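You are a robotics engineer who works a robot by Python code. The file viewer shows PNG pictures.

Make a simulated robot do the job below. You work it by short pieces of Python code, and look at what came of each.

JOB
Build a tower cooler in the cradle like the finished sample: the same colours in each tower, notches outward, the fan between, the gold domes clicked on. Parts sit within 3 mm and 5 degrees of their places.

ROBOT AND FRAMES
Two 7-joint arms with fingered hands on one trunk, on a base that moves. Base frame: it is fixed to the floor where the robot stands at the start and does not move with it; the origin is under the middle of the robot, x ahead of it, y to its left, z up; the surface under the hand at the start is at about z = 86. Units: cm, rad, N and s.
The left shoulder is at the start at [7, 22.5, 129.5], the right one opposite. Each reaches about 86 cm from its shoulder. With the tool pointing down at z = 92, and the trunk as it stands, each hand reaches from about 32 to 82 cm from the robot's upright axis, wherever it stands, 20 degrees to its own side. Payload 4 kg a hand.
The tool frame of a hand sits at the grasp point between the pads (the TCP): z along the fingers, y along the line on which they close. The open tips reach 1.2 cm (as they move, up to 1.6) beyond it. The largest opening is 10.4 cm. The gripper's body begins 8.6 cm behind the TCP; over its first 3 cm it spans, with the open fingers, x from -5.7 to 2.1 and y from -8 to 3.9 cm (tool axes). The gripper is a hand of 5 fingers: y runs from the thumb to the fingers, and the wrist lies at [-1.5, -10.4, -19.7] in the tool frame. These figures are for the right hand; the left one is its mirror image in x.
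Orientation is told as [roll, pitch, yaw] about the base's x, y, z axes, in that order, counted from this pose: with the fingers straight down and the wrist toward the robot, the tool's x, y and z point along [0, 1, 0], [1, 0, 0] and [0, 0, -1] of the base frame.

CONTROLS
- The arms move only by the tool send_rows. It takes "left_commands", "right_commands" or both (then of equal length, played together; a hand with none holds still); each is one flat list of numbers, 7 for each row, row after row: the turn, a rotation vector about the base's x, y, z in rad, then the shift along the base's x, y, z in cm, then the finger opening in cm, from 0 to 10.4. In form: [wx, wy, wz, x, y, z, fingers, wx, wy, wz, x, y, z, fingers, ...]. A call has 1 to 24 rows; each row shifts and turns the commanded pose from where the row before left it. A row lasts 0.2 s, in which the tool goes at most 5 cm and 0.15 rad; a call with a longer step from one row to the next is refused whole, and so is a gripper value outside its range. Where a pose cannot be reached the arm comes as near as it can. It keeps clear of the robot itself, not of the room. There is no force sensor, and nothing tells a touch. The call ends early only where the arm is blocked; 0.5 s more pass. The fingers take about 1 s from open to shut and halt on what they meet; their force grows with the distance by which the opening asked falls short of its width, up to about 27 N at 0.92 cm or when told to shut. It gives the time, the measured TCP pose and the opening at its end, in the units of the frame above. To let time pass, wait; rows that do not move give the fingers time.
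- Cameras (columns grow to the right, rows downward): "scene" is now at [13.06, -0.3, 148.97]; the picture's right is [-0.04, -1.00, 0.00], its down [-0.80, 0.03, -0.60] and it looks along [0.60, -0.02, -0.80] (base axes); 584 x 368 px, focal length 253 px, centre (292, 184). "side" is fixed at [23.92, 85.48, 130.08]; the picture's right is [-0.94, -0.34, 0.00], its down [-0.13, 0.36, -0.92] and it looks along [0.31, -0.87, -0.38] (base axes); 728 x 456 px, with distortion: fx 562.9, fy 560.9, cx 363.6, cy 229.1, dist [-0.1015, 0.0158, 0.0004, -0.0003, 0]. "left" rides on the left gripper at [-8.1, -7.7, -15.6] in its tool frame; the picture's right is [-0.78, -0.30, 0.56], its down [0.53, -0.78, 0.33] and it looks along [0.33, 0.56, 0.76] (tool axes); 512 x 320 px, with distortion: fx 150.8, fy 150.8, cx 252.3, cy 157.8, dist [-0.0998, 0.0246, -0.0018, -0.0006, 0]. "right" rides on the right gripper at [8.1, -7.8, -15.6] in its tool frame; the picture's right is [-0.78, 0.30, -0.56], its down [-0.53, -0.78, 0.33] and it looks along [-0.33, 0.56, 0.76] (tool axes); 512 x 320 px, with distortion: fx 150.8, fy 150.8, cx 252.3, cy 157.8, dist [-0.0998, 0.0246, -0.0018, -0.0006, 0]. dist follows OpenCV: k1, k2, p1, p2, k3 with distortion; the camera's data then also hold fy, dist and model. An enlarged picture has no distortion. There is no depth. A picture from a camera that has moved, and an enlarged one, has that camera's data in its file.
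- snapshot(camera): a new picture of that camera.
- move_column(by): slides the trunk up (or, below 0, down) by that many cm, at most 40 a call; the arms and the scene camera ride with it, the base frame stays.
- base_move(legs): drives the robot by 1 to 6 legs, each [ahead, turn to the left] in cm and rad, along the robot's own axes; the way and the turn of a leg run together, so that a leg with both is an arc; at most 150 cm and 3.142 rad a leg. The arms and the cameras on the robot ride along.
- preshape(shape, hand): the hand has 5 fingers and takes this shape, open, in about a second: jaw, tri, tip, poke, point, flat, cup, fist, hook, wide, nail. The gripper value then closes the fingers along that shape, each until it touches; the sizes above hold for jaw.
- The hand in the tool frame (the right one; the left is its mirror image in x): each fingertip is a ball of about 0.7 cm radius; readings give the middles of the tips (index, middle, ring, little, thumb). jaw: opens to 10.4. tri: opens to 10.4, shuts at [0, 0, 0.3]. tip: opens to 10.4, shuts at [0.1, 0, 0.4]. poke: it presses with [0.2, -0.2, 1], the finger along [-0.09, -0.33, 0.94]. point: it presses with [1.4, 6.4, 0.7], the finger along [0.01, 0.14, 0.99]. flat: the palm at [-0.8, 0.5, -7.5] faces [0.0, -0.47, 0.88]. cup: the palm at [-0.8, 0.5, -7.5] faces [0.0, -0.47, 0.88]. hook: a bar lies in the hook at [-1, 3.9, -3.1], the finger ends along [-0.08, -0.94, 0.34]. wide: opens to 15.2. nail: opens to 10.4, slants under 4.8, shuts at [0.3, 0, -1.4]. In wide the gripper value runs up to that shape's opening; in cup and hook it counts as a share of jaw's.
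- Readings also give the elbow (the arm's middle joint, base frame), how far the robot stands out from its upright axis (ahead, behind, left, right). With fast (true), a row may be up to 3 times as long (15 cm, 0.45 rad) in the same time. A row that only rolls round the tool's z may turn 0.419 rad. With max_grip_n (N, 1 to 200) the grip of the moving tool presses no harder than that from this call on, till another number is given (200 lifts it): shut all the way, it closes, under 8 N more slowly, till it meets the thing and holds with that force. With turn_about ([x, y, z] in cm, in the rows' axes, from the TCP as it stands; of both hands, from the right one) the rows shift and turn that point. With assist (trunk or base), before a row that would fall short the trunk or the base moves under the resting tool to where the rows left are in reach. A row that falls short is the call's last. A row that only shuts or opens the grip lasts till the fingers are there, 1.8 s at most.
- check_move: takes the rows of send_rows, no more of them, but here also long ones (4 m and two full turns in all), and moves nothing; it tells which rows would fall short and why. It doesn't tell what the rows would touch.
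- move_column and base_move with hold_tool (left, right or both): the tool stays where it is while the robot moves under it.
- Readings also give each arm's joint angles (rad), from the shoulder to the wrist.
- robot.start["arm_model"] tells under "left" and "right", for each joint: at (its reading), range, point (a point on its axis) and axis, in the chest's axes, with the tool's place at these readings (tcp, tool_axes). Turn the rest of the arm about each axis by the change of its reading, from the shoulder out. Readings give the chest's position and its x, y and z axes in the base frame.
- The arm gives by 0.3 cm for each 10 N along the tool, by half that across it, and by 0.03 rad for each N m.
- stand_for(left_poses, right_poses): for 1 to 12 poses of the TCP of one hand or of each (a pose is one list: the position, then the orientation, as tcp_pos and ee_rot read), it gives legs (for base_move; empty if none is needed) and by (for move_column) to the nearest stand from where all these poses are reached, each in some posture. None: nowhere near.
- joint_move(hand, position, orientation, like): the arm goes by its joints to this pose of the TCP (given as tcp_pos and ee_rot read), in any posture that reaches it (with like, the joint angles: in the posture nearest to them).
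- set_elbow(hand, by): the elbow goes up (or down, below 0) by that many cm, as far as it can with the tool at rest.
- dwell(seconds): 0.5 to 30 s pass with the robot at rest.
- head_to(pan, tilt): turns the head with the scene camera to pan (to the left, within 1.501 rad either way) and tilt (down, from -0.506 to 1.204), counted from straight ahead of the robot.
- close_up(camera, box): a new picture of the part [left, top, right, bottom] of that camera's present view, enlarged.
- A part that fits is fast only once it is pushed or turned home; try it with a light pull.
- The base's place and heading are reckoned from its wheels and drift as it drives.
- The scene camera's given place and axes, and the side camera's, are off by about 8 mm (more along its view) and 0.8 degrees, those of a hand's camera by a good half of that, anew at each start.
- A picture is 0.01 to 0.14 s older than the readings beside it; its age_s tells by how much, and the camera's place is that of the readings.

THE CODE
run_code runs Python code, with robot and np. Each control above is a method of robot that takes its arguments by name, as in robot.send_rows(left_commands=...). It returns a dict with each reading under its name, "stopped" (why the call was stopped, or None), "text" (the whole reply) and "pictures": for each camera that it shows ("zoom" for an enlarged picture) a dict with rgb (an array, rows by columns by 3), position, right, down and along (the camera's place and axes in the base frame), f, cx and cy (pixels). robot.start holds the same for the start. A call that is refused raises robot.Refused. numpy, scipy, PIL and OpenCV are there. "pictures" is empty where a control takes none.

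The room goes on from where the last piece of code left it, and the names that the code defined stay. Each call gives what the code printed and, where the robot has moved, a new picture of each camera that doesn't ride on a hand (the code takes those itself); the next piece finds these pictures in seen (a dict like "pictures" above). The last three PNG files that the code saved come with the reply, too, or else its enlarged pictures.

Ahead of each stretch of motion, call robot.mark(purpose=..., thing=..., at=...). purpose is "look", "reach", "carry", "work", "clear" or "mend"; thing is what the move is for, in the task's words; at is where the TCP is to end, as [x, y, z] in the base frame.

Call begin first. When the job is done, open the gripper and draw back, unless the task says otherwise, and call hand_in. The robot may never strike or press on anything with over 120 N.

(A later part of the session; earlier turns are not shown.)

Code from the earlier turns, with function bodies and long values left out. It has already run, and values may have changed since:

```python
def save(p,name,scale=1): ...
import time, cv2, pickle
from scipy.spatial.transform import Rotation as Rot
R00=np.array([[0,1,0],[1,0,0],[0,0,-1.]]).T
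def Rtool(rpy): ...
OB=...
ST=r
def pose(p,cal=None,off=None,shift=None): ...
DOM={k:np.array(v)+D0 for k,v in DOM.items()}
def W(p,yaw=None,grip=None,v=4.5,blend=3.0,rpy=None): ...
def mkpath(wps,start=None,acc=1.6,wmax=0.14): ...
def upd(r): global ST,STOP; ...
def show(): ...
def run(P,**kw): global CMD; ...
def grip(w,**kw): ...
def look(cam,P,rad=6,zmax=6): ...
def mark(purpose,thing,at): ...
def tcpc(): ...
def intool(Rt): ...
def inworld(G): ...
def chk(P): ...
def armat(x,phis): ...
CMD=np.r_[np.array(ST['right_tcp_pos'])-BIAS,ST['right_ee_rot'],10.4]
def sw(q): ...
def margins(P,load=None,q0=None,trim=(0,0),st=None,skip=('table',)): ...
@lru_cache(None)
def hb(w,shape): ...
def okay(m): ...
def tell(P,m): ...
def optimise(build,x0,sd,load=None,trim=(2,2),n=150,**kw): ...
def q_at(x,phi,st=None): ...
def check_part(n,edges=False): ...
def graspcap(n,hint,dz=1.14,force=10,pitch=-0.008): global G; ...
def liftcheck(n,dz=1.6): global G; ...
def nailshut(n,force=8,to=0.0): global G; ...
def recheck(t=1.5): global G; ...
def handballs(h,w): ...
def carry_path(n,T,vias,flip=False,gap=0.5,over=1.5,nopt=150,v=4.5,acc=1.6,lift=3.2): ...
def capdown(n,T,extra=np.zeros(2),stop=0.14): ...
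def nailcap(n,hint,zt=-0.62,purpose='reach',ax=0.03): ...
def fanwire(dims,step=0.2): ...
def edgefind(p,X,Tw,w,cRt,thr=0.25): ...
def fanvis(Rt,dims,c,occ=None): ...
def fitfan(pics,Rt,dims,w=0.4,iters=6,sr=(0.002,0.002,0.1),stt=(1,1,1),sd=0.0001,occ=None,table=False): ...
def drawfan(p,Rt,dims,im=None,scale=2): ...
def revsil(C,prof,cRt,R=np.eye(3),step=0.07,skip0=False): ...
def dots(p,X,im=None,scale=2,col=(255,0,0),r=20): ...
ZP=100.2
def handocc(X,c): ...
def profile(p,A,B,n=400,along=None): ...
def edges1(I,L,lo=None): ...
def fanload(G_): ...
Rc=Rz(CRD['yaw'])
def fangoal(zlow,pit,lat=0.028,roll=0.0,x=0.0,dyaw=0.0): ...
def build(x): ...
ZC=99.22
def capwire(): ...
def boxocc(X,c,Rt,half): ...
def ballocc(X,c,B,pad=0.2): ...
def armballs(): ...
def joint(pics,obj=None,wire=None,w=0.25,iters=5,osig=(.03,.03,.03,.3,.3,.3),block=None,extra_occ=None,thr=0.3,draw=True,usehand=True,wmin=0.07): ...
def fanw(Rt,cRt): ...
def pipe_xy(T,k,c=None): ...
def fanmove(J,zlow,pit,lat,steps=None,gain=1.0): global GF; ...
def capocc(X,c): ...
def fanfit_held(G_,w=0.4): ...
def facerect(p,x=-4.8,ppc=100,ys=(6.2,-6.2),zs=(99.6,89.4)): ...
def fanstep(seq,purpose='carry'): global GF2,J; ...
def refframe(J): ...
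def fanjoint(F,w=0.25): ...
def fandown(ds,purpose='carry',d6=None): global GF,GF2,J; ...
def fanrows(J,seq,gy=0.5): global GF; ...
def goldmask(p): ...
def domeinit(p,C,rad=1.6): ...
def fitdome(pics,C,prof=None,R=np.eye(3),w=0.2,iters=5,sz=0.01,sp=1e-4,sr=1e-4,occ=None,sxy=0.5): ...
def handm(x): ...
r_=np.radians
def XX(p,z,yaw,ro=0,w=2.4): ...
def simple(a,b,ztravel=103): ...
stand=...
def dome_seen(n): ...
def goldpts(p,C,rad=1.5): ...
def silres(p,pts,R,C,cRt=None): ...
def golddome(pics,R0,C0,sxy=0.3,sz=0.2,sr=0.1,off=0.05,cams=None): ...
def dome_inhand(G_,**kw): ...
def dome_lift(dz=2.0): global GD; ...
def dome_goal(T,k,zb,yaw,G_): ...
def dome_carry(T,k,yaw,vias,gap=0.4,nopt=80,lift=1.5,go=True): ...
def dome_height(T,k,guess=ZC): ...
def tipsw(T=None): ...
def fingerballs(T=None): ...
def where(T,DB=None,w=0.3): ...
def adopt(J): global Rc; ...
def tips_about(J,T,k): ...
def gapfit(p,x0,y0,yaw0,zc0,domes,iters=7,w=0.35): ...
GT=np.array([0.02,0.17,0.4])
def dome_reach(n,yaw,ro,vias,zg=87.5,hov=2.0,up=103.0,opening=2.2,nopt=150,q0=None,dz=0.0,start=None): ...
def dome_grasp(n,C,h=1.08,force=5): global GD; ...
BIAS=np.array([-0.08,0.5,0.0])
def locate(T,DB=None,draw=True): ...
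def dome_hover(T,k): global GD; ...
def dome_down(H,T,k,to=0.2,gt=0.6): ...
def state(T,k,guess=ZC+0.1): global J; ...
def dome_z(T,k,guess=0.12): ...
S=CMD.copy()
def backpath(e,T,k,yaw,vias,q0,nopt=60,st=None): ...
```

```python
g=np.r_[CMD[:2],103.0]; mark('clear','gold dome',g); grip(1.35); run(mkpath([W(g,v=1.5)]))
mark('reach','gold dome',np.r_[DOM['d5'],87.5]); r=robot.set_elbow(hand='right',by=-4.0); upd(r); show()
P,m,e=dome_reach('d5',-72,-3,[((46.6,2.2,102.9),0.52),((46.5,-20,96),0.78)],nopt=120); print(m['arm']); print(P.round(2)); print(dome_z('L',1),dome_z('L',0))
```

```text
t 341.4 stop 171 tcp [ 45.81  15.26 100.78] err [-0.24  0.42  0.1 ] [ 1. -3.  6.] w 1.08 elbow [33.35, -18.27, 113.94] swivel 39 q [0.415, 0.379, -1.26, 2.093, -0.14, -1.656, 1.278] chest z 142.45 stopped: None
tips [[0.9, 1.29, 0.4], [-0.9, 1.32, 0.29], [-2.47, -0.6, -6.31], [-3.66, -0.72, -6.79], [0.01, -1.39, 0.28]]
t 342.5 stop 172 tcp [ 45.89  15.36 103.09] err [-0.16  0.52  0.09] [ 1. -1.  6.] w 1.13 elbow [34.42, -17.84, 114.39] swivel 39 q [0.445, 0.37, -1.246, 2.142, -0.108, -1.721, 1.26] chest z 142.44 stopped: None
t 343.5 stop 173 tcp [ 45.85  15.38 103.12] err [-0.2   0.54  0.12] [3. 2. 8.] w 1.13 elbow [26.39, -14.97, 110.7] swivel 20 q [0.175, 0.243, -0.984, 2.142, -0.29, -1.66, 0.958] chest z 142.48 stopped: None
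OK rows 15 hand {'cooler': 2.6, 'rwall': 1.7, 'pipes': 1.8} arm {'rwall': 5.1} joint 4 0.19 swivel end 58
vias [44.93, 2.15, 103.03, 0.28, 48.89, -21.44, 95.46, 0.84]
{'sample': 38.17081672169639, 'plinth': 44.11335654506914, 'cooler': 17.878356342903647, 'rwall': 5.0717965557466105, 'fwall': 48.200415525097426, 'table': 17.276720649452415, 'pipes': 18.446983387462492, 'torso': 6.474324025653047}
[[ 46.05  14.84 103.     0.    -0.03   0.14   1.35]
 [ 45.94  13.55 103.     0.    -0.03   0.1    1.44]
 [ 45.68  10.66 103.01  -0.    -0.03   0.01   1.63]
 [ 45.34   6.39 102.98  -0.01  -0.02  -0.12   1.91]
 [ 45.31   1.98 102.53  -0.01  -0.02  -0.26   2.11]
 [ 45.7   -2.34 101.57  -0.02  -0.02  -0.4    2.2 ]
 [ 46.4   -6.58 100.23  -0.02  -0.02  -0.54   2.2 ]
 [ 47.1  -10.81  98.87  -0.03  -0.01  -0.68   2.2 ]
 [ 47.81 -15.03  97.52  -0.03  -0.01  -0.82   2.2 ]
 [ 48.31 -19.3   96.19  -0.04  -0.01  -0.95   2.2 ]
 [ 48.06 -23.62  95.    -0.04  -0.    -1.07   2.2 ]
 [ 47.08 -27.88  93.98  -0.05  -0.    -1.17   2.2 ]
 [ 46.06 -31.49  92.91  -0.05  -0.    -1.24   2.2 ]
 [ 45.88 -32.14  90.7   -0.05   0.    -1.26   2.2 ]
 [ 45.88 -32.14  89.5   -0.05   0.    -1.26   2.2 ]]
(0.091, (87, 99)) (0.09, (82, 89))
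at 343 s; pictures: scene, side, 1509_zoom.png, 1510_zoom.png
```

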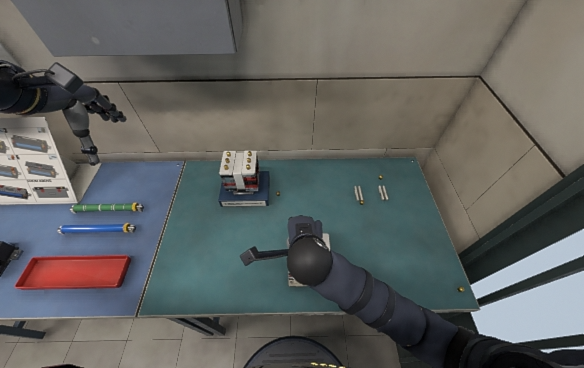

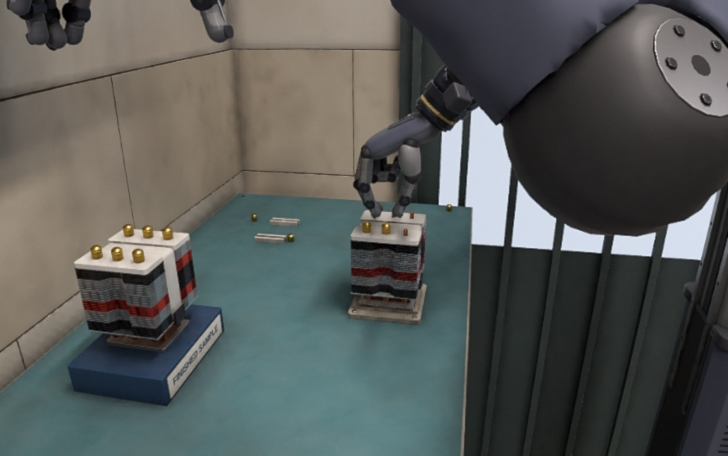

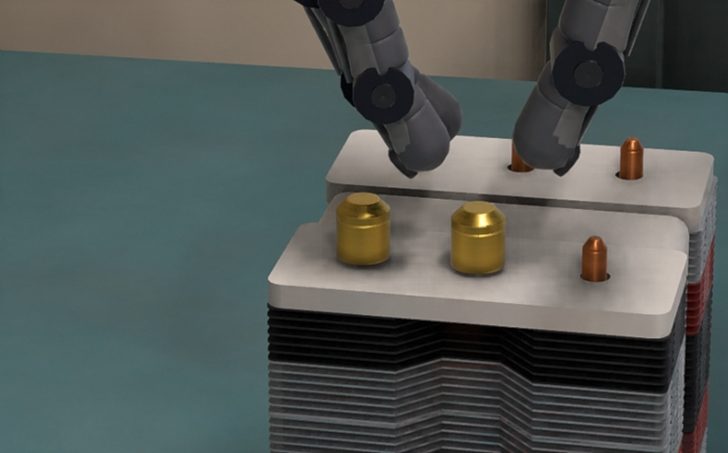

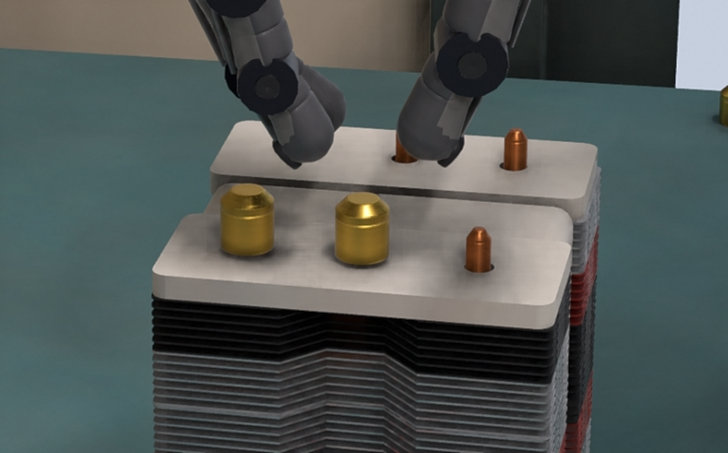

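```python
WALLM=10
def pcost(P,m):
    L=np.linalg.norm(np.diff(P[:,:3],axis=0),axis=1).sum(); h=m['hand']
    return (L*0.25+len(P)*0.3+sum(4*max(0,(2.5 if k in('fan','sample') else 1.8)-v)**2 for k,v in h.items())+sum((0.5*max(0,WALLM-v)**2 if k=='rwall' else 2*max(0,3.5-v)**2) for k,v in m['arm'].items())+400*max(0,0.13-m['jm'])**2*10)
rp=np.array([r_(-3),0,r_(-72)]); g=np.r_[DOM['d5'],87.5]-Rtool(rp)@GT*[1,1,0]-BIAS; a=CMD[3:6].copy(); e=np.r_[g,rp,2.0]
def build(x):
    x=x.reshape(-1,4); f=np.maximum.accumulate(np.clip(x[:,3],0,1))
    wps=[W([p[0],p[1],np.clip(p[2],g[2]+5,104)],rpy=a+(rp-a)*ff,blend=6,grip=2.0) for p,ff in zip(x,f)]+[W(g+[0,1.8,5.0],rpy=rp,blend=2.5,v=3.5),W(g+[0,0.5,2.4],v=1.5)]
    return np.vstack([mkpath(wps,acc=1.3),e])
P,m=optimise(build,[46.6,2.2,102.9,0.45,46.5,-18,96.5,0.9],[2,2.5,1.5,.1]*2,trim=(0,0),n=150); P=P[:-1]; print(m['arm']); print(P.round(2)); print([sw(q) for q in m['Q']])
```

```text
OK rows 17 hand {'cooler': 2.7, 'rwall': 1.7, 'pipes': 2.0} arm {} joint 6 0.13 swivel end 48
vias [45.35, 2.52, 103.28, 0.41, 46.51, -19.49, 97.49, 0.9]
{'sample': 37.89692653736422, 'plinth': 43.90757264310236, 'cooler': 17.69764589880245, 'rwall': 9.861045464431257, 'fwall': 48.894532469639714, 'table': 17.276309757608516, 'pipes': 18.2583707500268, 'torso': 6.347312252939936}
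[[ 46.05  14.84 103.     0.    -0.03   0.14   1.35]
 [ 46.01  14.06 103.02   0.    -0.03   0.11   1.39]
 [ 45.92  12.42 103.05  -0.    -0.03   0.03   1.48]
 [ 45.77   9.9  103.11  -0.01  -0.03  -0.08   1.61]
 [ 45.6    6.87 103.18  -0.01  -0.02  -0.22   1.77]
 [ 45.49   3.63 103.06  -0.02  -0.02  -0.36   1.91]
 [ 45.53  -0.11 102.49  -0.02  -0.02  -0.5    1.98]
 [ 45.71  -4.35 101.47  -0.03  -0.01  -0.64   2.  ]
 [ 45.94  -8.69 100.33  -0.03  -0.01  -0.78   2.  ]
 [ 46.17 -13.02  99.19  -0.04  -0.01  -0.92   2.  ]
 [ 46.34 -17.21  97.99  -0.04  -0.    -1.04   2.  ]
 [ 46.34 -20.99  96.65  -0.05  -0.    -1.13   2.  ]
 [ 46.23 -24.4   95.23  -0.05  -0.    -1.18   2.  ]
 [ 46.04 -27.57  93.77  -0.05  -0.    -1.22   2.  ]
 [ 45.9  -30.19  92.32  -0.05  -0.    -1.25   2.  ]
 [ 45.88 -31.18  90.82  -0.05   0.    -1.26   2.  ]
 [ 45.88 -31.64  89.9   -0.05   0.    -1.26   2.  ]]
[20, 19, 18, 17, 16, 16, 18, 21, 25, 29, 33, 37, 42, 45, 46, 47, 48]
at 343 s; pictures: none, as the robot has not moved
```

```python
if okay(m) and chk(P): mark('reach','gold dome',e); run(P); time.sleep(0.7); C,inl=dome_seen('d5'); r=robot.snapshot(camera='right'); save(r['pictures']['right'],'c.png',2)
```

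```text
t 347.1 stop 174 tcp [ 45.8  -31.25  89.85] err [-0.08  0.39 -0.05] [-4. -2.  7.] w 1.74 elbow [11.29, -24.55, 113.71] swivel 42 q [-0.384, 0.396, 0.154, 1.85, -0.227, -1.442, 1.426] chest z 142.44 stopped: None
d5 seen off [ 0.11 -0.03 -0.  ] (69, 70) [0.9, 1.75, 0.32] [0.01, -1.81, 0.29]
at 347 s; pictures: scene, side, a.png, b.png, c.png
```

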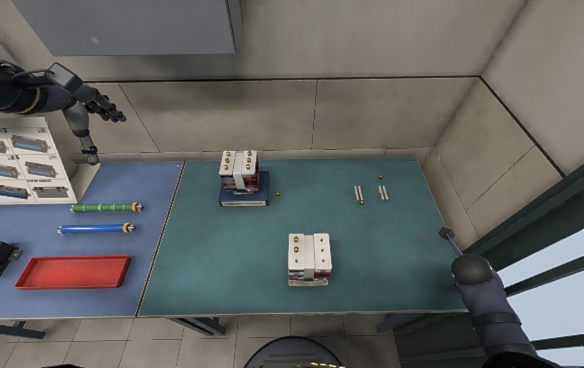

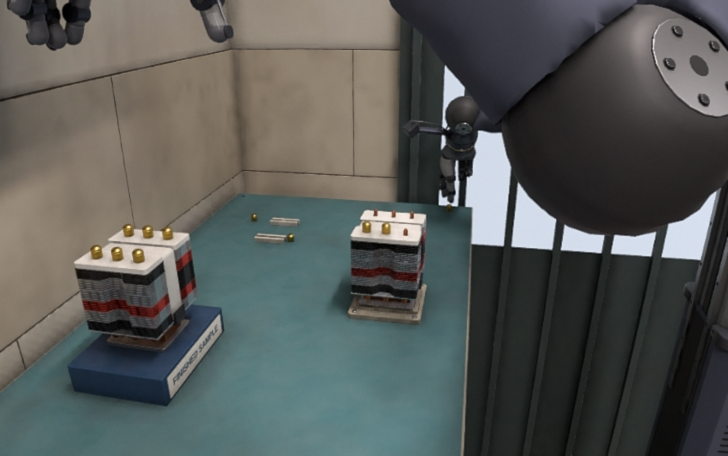

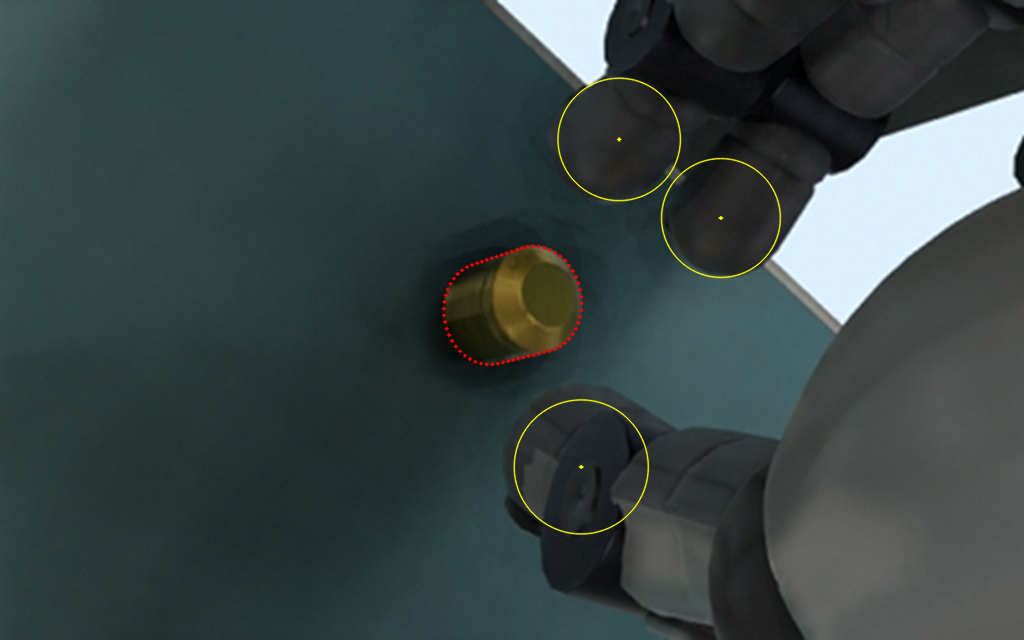

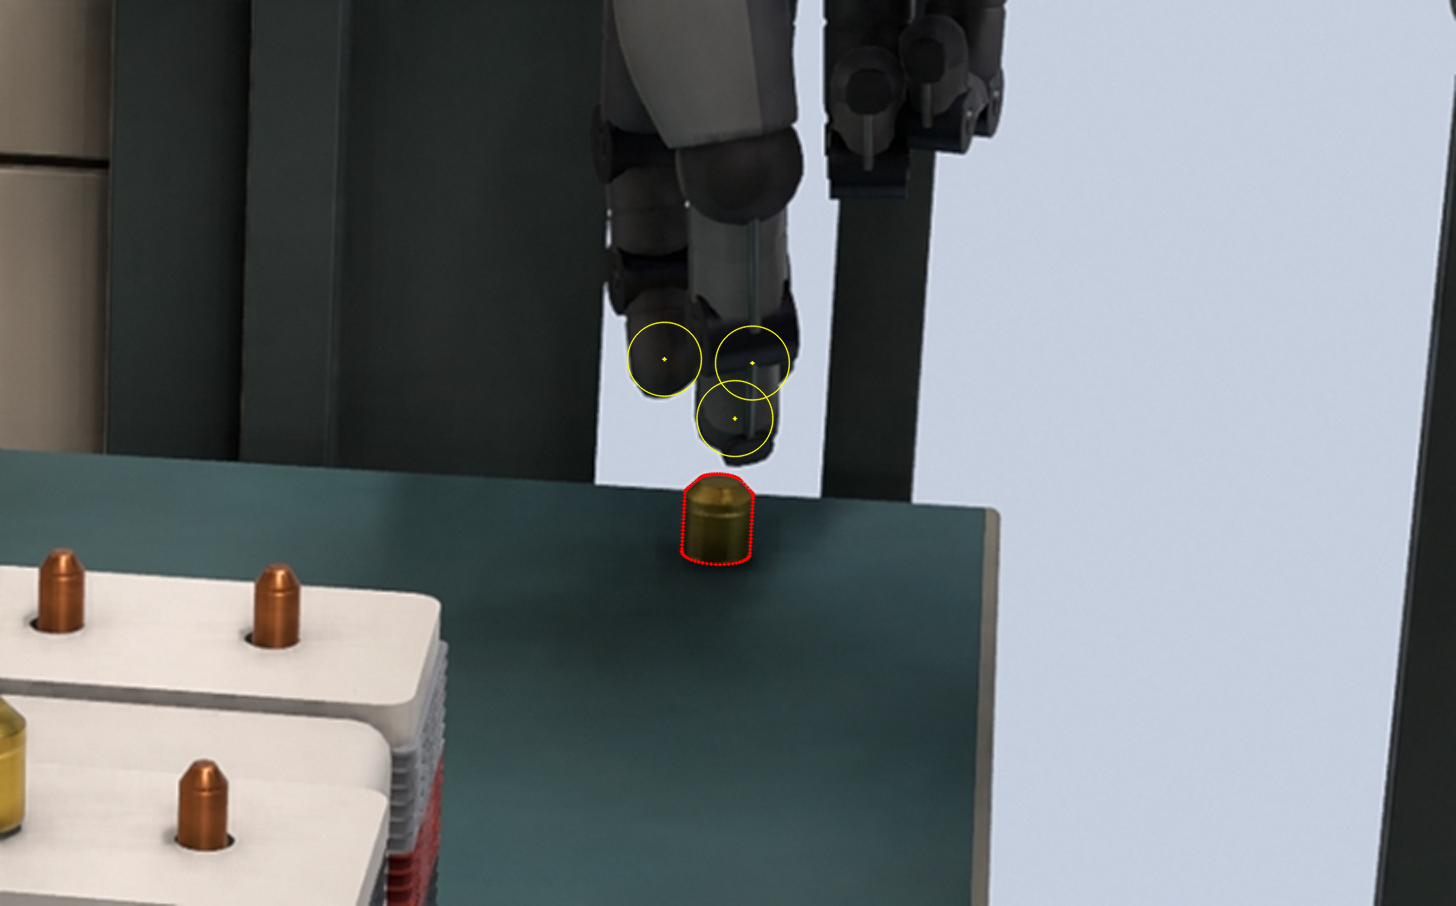

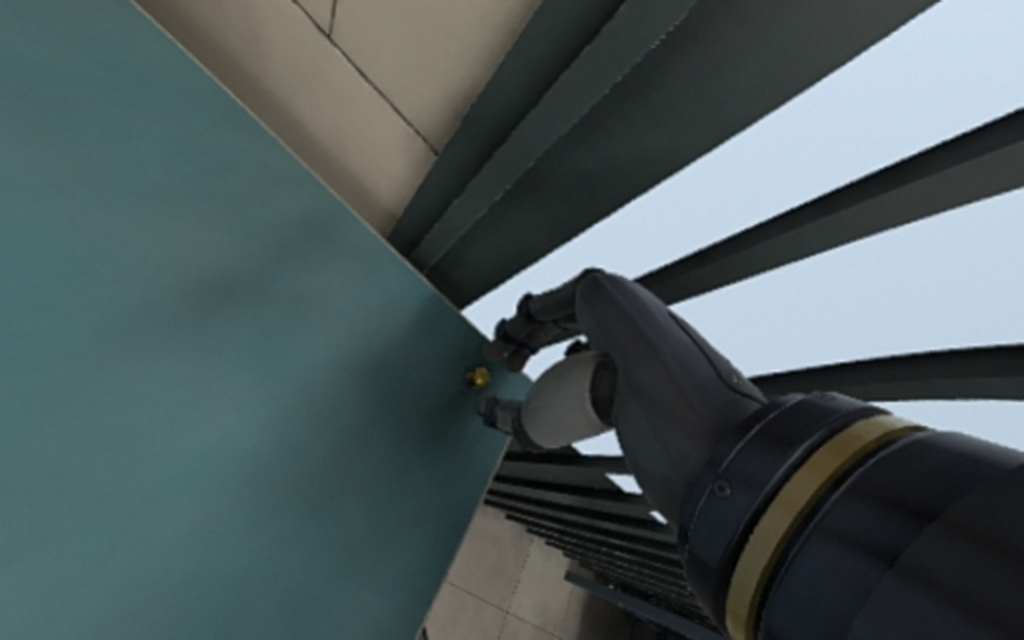

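```python
inl=dome_grasp('d5',C); save(look('side',C+[0,0,1],rad=3),'b.png',1.5)
```

```text
shift [ 0.11 -0.42 -2.34]
t 348.1 stop 175 tcp [ 45.83 -31.61  87.62] err [-0.16  0.45  0.06] [-6. -2.  7.] w 1.6 elbow [11.61, -24.13, 113.43] swivel 42 q [-0.367, 0.386, 0.143, 1.765, -0.244, -1.372, 1.445] chest z 142.44 stopped: None
t 349.0 stop 176 tcp [ 45.83 -31.6   87.64] err [-0.16  0.46  0.08] [-6. -2.  7.] w 0.36 elbow [11.63, -24.17, 113.47] swivel 42 q [-0.367, 0.386, 0.143, 1.765, -0.244, -1.372, 1.445] chest z 142.44 stopped: None
tips [[0.95, 0.79, 0.39], [-0.9, 1.03, 0.54], [-2.5, -0.67, -5.78], [-3.73, -0.76, -6.38], [-0.06, -1.1, 0.35]]
dome in tool [ 0.87 -0.62 -0.38] waist [ 0.81 -0.59 -1.38] axis [-0.065  0.029 -0.997] world tilt 1.5 [(25, 79)] [0. 0. 0.] [0.95, 0.79, 0.39] [-0.06, -1.1, 0.35]
at 349 s; pictures: scene, side, a.png, b.png
```

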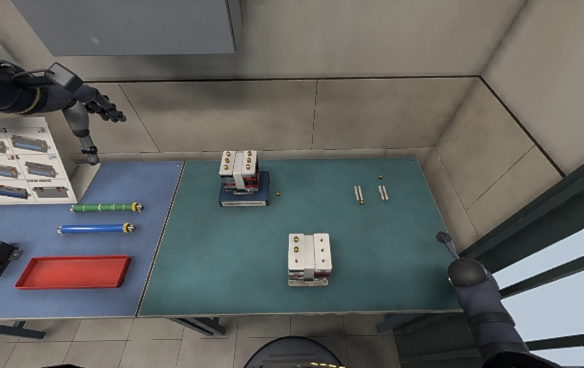

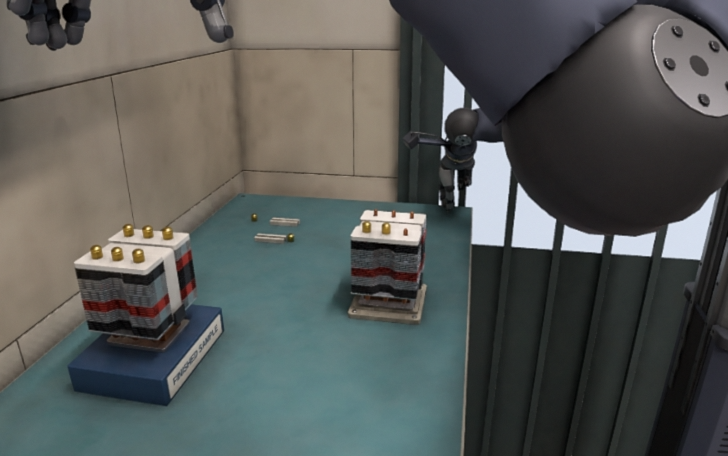

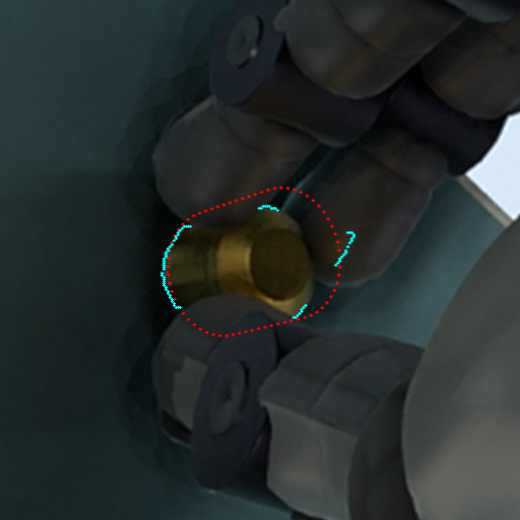

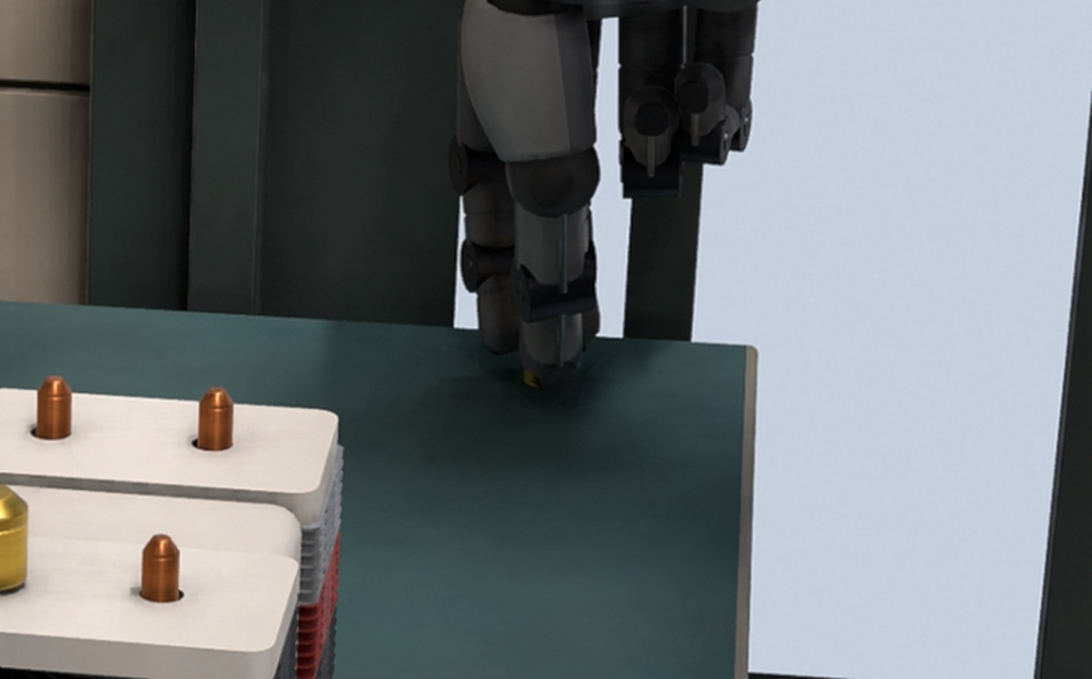

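```python
R,t=tcpc(); p=look('right',C+[0,0,.7],rad=2); FB_=fingerballs()
C2,R_,pr,inl=fitdome([p],t+R@[0.08,0.1,1.5],w=0.25,iters=6,sz=0.1,sxy=0.2,occ=lambda X,c,p:ballocc(X,c,FB_,0.05)); print(C2.round(2),inl,(R.T@(C2-t)).round(2),(tipsw()-C2).round(2))
q=dict(p); q['rgb']=(255*(p['rgb']/255.)**0.55).astype(np.uint8); save(dots(q,C2+revsil(C2,pr,pose(p))[0]),'a.png')
```

```text
[ 45.79 -31.72  86.06] (26, 34) [0.01 0.09 1.58] [[ 1.17 -0.34  1.14]
 [-0.52 -1.15  1.09]
 [-0.38  1.14  1.22]]
at 349 s; pictures: a.png
```

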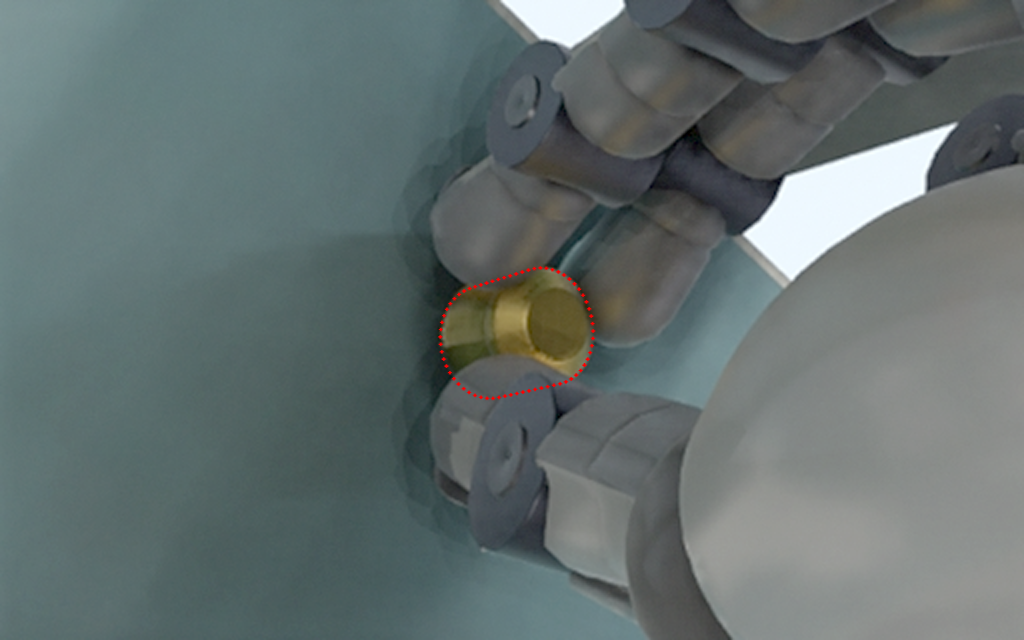

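```python
GD=intool((np.eye(3),C2))
def inhand_edges(G):
    R,t=tcpc(); Rt=inworld(G); p=look('right',Rt[1]+[0,0,.7],rad=2); FB_=fingerballs()
    C2,R_,pr,inl=fitdome([p],Rt[1],R=Rt[0],w=0.2,iters=6,sz=0.1,sxy=0.1,sr=0.03,occ=lambda X,c,p:ballocc(X,c,FB_,0.05)); G2=intool((R_,C2)); print('in tool',G2[1].round(2),G2[0][:,2].round(3),inl)
    q=dict(p); q['rgb']=(255*(p['rgb']/255.)**0.6).astype(np.uint8); save(dots(q,C2+revsil(C2,pr,pose(p),R_)[0]@R_.T),'a.png'); return G2
P=mkpath([W(CMD[:3]+[0,0.3,1.6],v=1.0)]); mark('carry','gold dome',P[-1]); run(P); time.sleep(0.3); print(ST['right_fingertips']); G2=inhand_edges(GD)
```

```text
t 349.9 stop 177 tcp [ 45.75 -31.32  89.26] err [-0.24  0.44  0.1 ] [-6. -2.  7.] w 0.36 elbow [11.56, -23.98, 113.53] swivel 41 q [-0.375, 0.386, 0.154, 1.822, -0.237, -1.419, 1.426] chest z 142.44 stopped: None
[[0.92, 0.89, 0.54], [-0.85, 1.01, 0.44], [-2.47, -0.52, -6.13], [-3.6, -0.61, -6.73], [-0.06, -1.1, 0.35]]
in tool [-0.01  0.17  1.64] [-0.019  0.013 -1.   ] (22, 34)
at 350 s; pictures: scene, side, a.png
```

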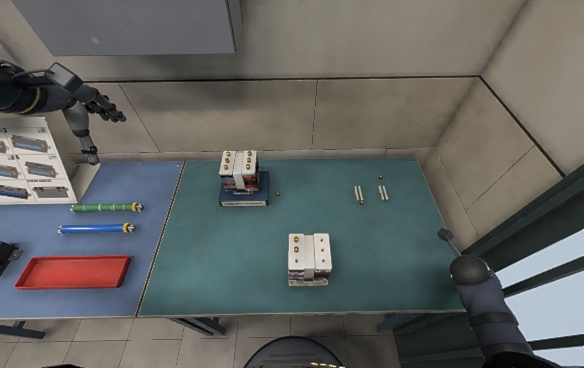

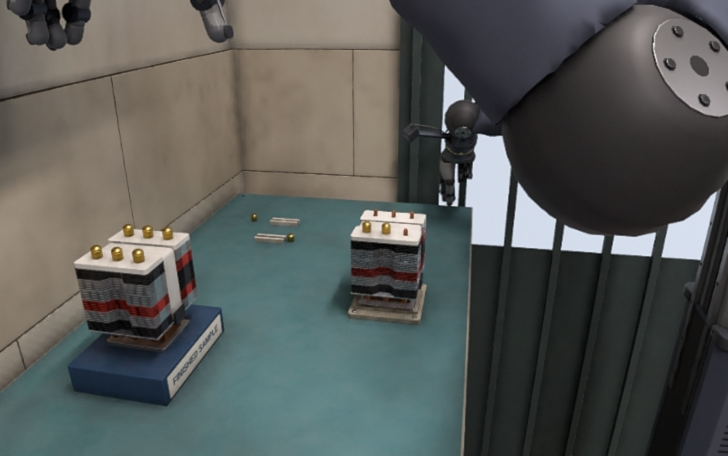

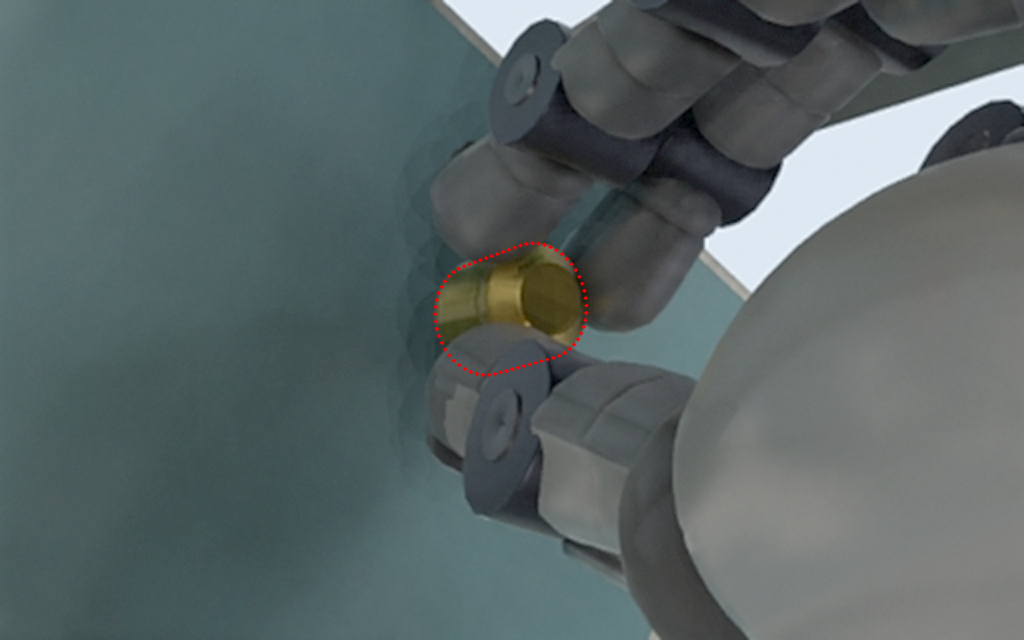

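```python
GD=G2; BIAS=np.array([-0.12,0.48,0.08])
if dome_carry('R',1,8.0,[((46.7,-24,94),0.15),((48,-5,100),0.67)],nopt=120,lift=0.8): H=dome_hover('R',1)
```

```text
OK rows 16 hand {'cooler': 2.2, 'rwall': 2.7, 'pipes': 2.4} arm {} joint 4 0.27 swivel end 17
vias [46.34, -24.68, 91.47, 0.14, 48.43, -5.26, 98.22, 0.74]
end [ 49.63   8.53 102.16  -0.02  -0.01   0.14   0.  ]
t 353.5 stop 178 tcp [ 49.49   9.12 102.19] err [-0.14  0.59  0.03] [ 1. -4.  8.] w 0.35 elbow [21.94, -16.53, 110.37] swivel 16 q [0.023, 0.264, -0.688, 2.171, -0.236, -1.534, 0.71] chest z 142.5 stopped: None
{'right L': (147, 155), 'right R': (191, 191), 'right pipe': (245, 256), 'side L': (115, 115), 'side R': (124, 124), 'side pipe': (271, 280)}
caps [ 0.018 -0.016  0.     0.01  -0.008  0.   ] cooler [0.007 0.014 0.   ] {'right': [-0.045, -0.102, -0.079], 'side': [-0.005, -0.01, 0.009]}
true-cmd [-0.17  0.5   0.08]
in hand [0.11 0.34 1.68] moved [0.12 0.17 0.04] | underside - pipe tip [0.103 0.152 0.362] axis [-0.179 -0.041  0.983] [(88, 93), (73, 105)] [0.03 0.   0.02]
at 353 s; pictures: scene, side, a.png, b.png
```

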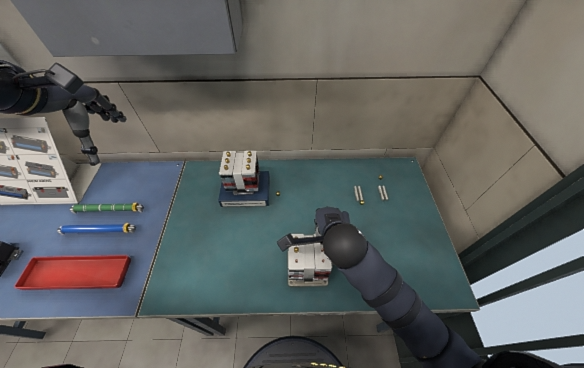

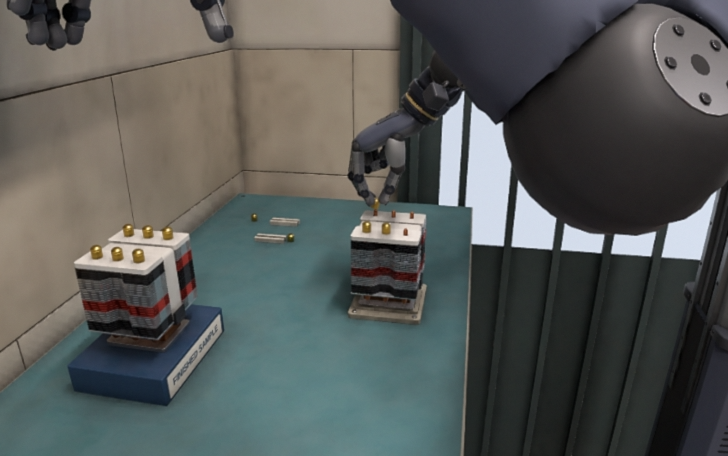

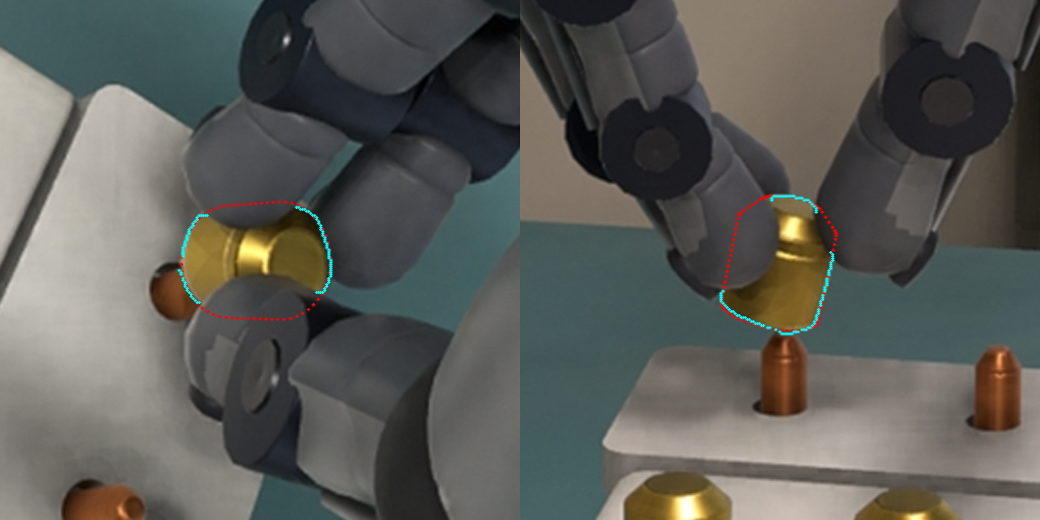

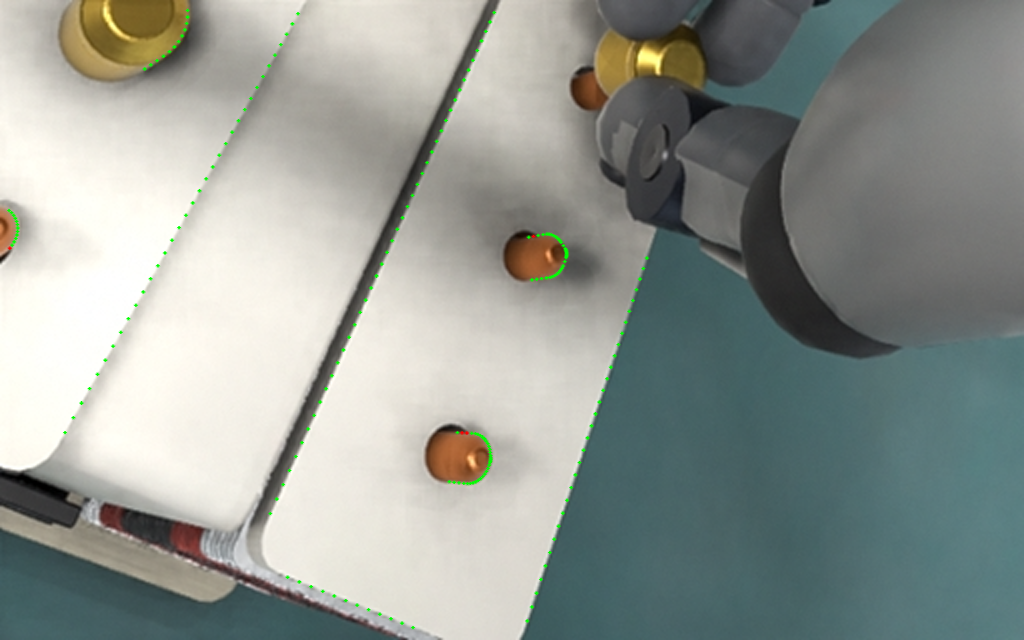

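```python
H=dome_hover('R',1); H=dome_hover('R',1); print(ST['right_fingertips']); print(((tipsw(H['tcp'])-H['D']['C'])@H['D']['R']).round(2))
```

```text
{'right L': (147, 155), 'right R': (191, 191), 'right pipe': (243, 256), 'side L': (115, 115), 'side R': (124, 124), 'side pipe': (270, 280)}
caps [ 0.018 -0.016  0.     0.01  -0.007  0.001] cooler [0.007 0.014 0.   ] {'right': [-0.045, -0.101, -0.08], 'side': [-0.005, -0.01, 0.008]}
true-cmd [-0.16  0.5   0.08]
in hand [0.12 0.36 1.67] moved [ 0.01  0.02 -0.01] | underside - pipe tip [0.121 0.163 0.37 ] axis [-0.216 -0.062  0.974] [(82, 88), (87, 102)] [0.03 0.   0.01]
{'right L': (147, 155), 'right R': (191, 191), 'right pipe': (243, 256), 'side L': (115, 115), 'side R': (123, 124), 'side pipe': (274, 280)}
caps [ 0.018 -0.016  0.     0.01  -0.007  0.001] cooler [0.007 0.014 0.   ] {'right': [-0.045, -0.101, -0.08], 'side': [-0.005, -0.01, 0.008]}
true-cmd [-0.16  0.5   0.08]
in hand [0.13 0.37 1.66] moved [ 0.01  0.01 -0.01] | underside - pipe tip [0.128 0.173 0.378] axis [-0.229 -0.07   0.971] [(85, 92), (90, 105)] [0.03 0.   0.01]
[[0.94, 0.86, 0.36], [-0.81, 1.02, 0.41], [-2.56, -0.46, -6.35], [-3.73, -0.77, -6.9], [-0.08, -1.02, 0.29]]
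[[ 1.08 -0.44  1.12]
 [-0.53 -1.15  1.13]
 [-0.45  0.95  1.66]]
at 353 s; pictures: a.png, b.png
```

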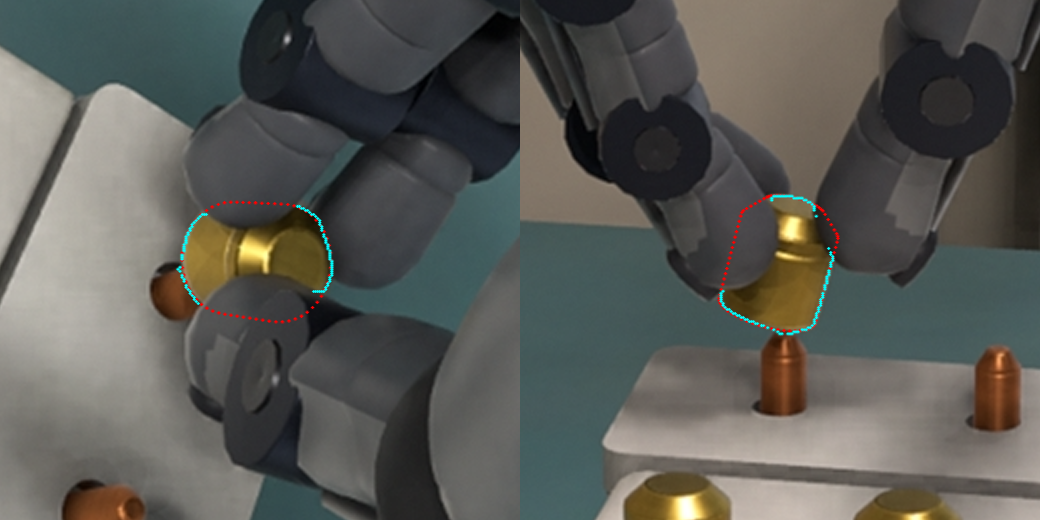

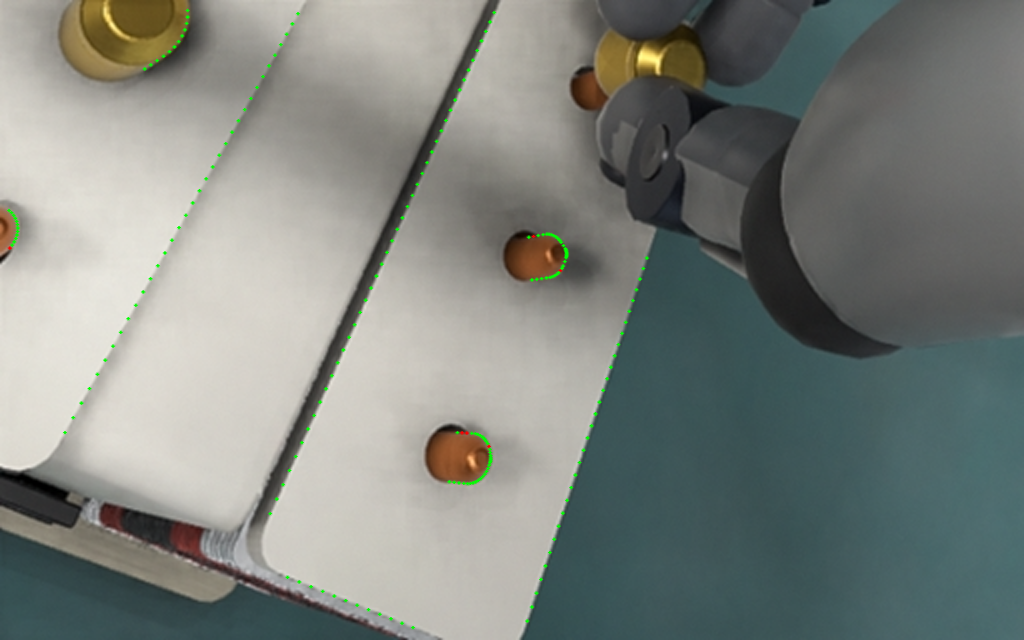

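```python
Rh,th=H['tcp']; D=H['D']; v=np.cross(D['R'][:,2],[0,0,1.]); P=[CMD.copy()]
for f,z in [(0.5,ZP+0.22),(0.88,ZP+0.02),(0.88,ZP-0.25),(0.88,ZP-0.52),(0.88,ZC+0.22)]:
    dR=Rot.from_rotvec(v*f).as_matrix(); rp=Rot.from_matrix(dR@Rtool(CMD[3:6])@R00.T).as_euler('xyz'); P.append(np.r_[CMD[:3]+(np.r_[H['pipe'][:2],z]+dR@(th-D['C'])-th),rp,0])
P=np.array(P); print(P.round(2)); m=margins(P); tell(P,m)
if m['jm']>0.08 and chk(P): mark('carry','gold dome',P[-1]); run(P); time.sleep(0.4); print(ST['right_fingertips']); D=state('R',1,ZC+0.2); print(dome_z('R',1))
```

```text
[[ 49.63   8.53 102.16  -0.02  -0.01   0.14   0.  ]
 [ 49.7    8.41 102.04  -0.04   0.1    0.14   0.  ]
 [ 49.84   8.46 101.85  -0.05   0.19   0.14   0.  ]
 [ 49.84   8.46 101.58  -0.05   0.19   0.14   0.  ]
 [ 49.84   8.46 101.31  -0.05   0.19   0.14   0.  ]
 [ 49.84   8.46 101.07  -0.05   0.19   0.14   0.  ]]
NOT OK rows 5 hand {'cooler': 0.6, 'pipes': -0.0} arm {} joint 6 0.27 swivel end 16
t 354.7 stop 179 tcp [ 49.69   8.96 101.14] err [-0.15  0.5   0.07] [7. 1. 7.] w 0.37 elbow [25.74, -14.92, 110.59] swivel 18 q [0.145, 0.225, -0.653, 2.065, -0.047, -1.712, 0.665] chest z 142.45 stopped: None
[[0.94, 0.86, 0.36], [-0.81, 0.85, 0.35], [-2.56, -0.46, -6.35], [-3.73, -0.77, -6.9], [-0.08, -1.02, 0.29]]
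{'right L': (134, 157), 'right R': (184, 184), 'right pipe': (243, 250), 'side L': (112, 112), 'side R': (111, 113), 'side pipe': (250, 255)}
caps [ 0.016 -0.014 -0.001  0.02  -0.009  0.001] cooler [0.013 0.003 0.002] {'right': [0.042, -0.023, -0.048], 'side': [-0.015, -0.002, 0.012]}
true-cmd [-0.11  0.48  0.02]
[[0.75, 0.87, 1.31], [0.78, -0.88, 1.4], [-1.06, -0.17, 1.79]]
dome underside over cap 0.176 xy [0.07 0.01] axis [-0.032  0.001  0.999] [(96, 105)]
(0.174, (49, 102))
at 355 s; pictures: scene, side, a.png, b.png
```

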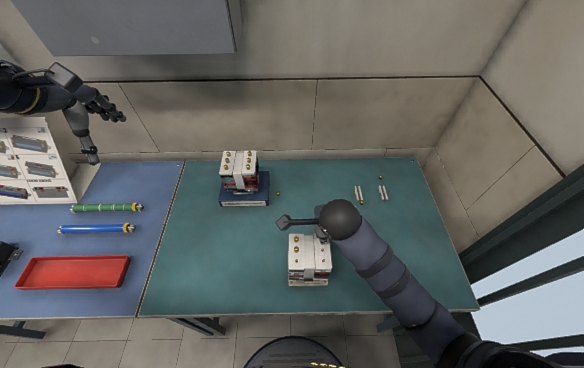

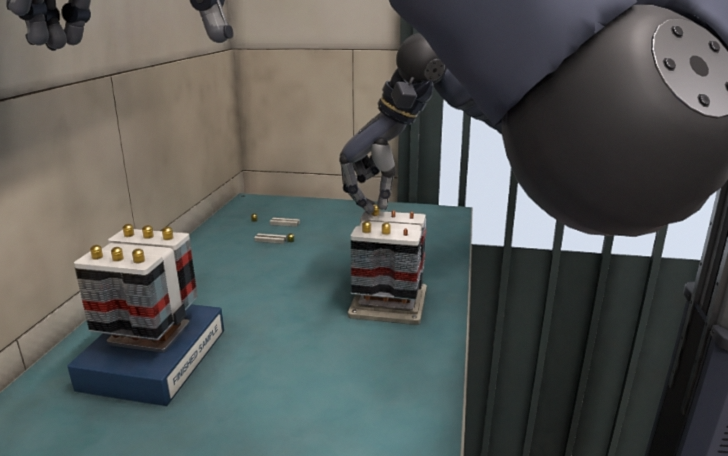

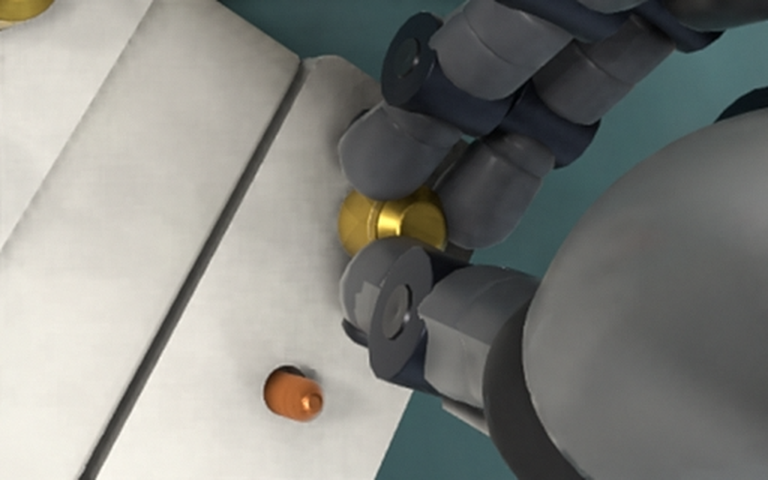

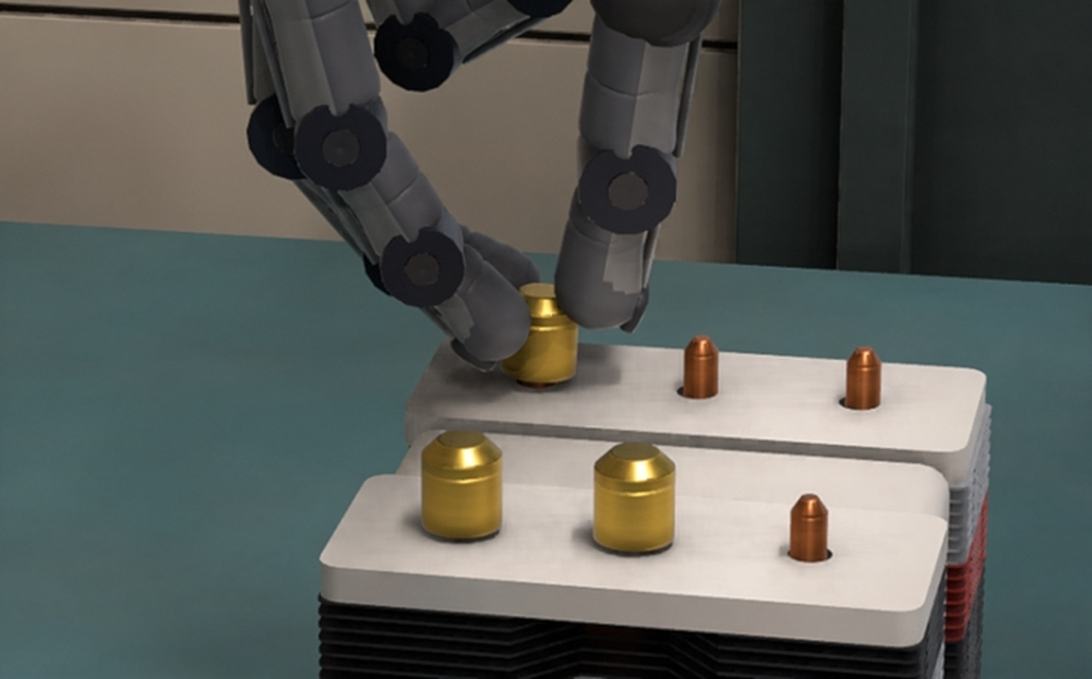

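```python
def press(T,k,d=0.55,fw=0.04):
    P=mkpath([W(CMD[:3]+Rc@[fw,0,0]+[0,0,-d],v=0.25)]); mark('work','gold dome',P[-1]); run(P); time.sleep(0.4); print(ST['right_fingertips']); D=state(T,k); print(dome_z(T,k)); return D
D=press('R',1)
```

```text
t 355.7 stop 180 tcp [ 49.63   8.96 100.88] err [-0.25  0.5   0.36] [ 8. -2.  6.] w 0.37 elbow [25.67, -15.35, 111.0] swivel 18 q [0.143, 0.225, -0.653, 2.058, -0.049, -1.702, 0.667] chest z 142.55 stopped: None
[[0.94, 0.86, 0.36], [-0.81, 0.85, 0.35], [-2.56, -0.46, -6.35], [-3.73, -0.77, -6.9], [-0.08, -1.02, 0.29]]
{'right L': (140, 159), 'right R': (180, 180), 'right pipe': (243, 251), 'side L': (112, 112), 'side R': (109, 110), 'side pipe': (254, 255)}
caps [ 0.018 -0.009 -0.     0.019 -0.008  0.002] cooler [0.007 0.009 0.002] {'right': [0.12, 0.016, 0.035], 'side': [-0.012, -0.01, 0.01]}
true-cmd [-0.13  0.51  0.4 ]
[[0.78, 0.9, 1.14], [0.81, -0.85, 1.23], [-1.03, -0.14, 1.61]]
dome underside over cap 0.082 xy [ 0.04 -0.03] axis [-0.007  0.045  0.999] [(111, 115)]
(0.078, (77, 115))
at 356 s; pictures: scene, side, a.png, b.png
```

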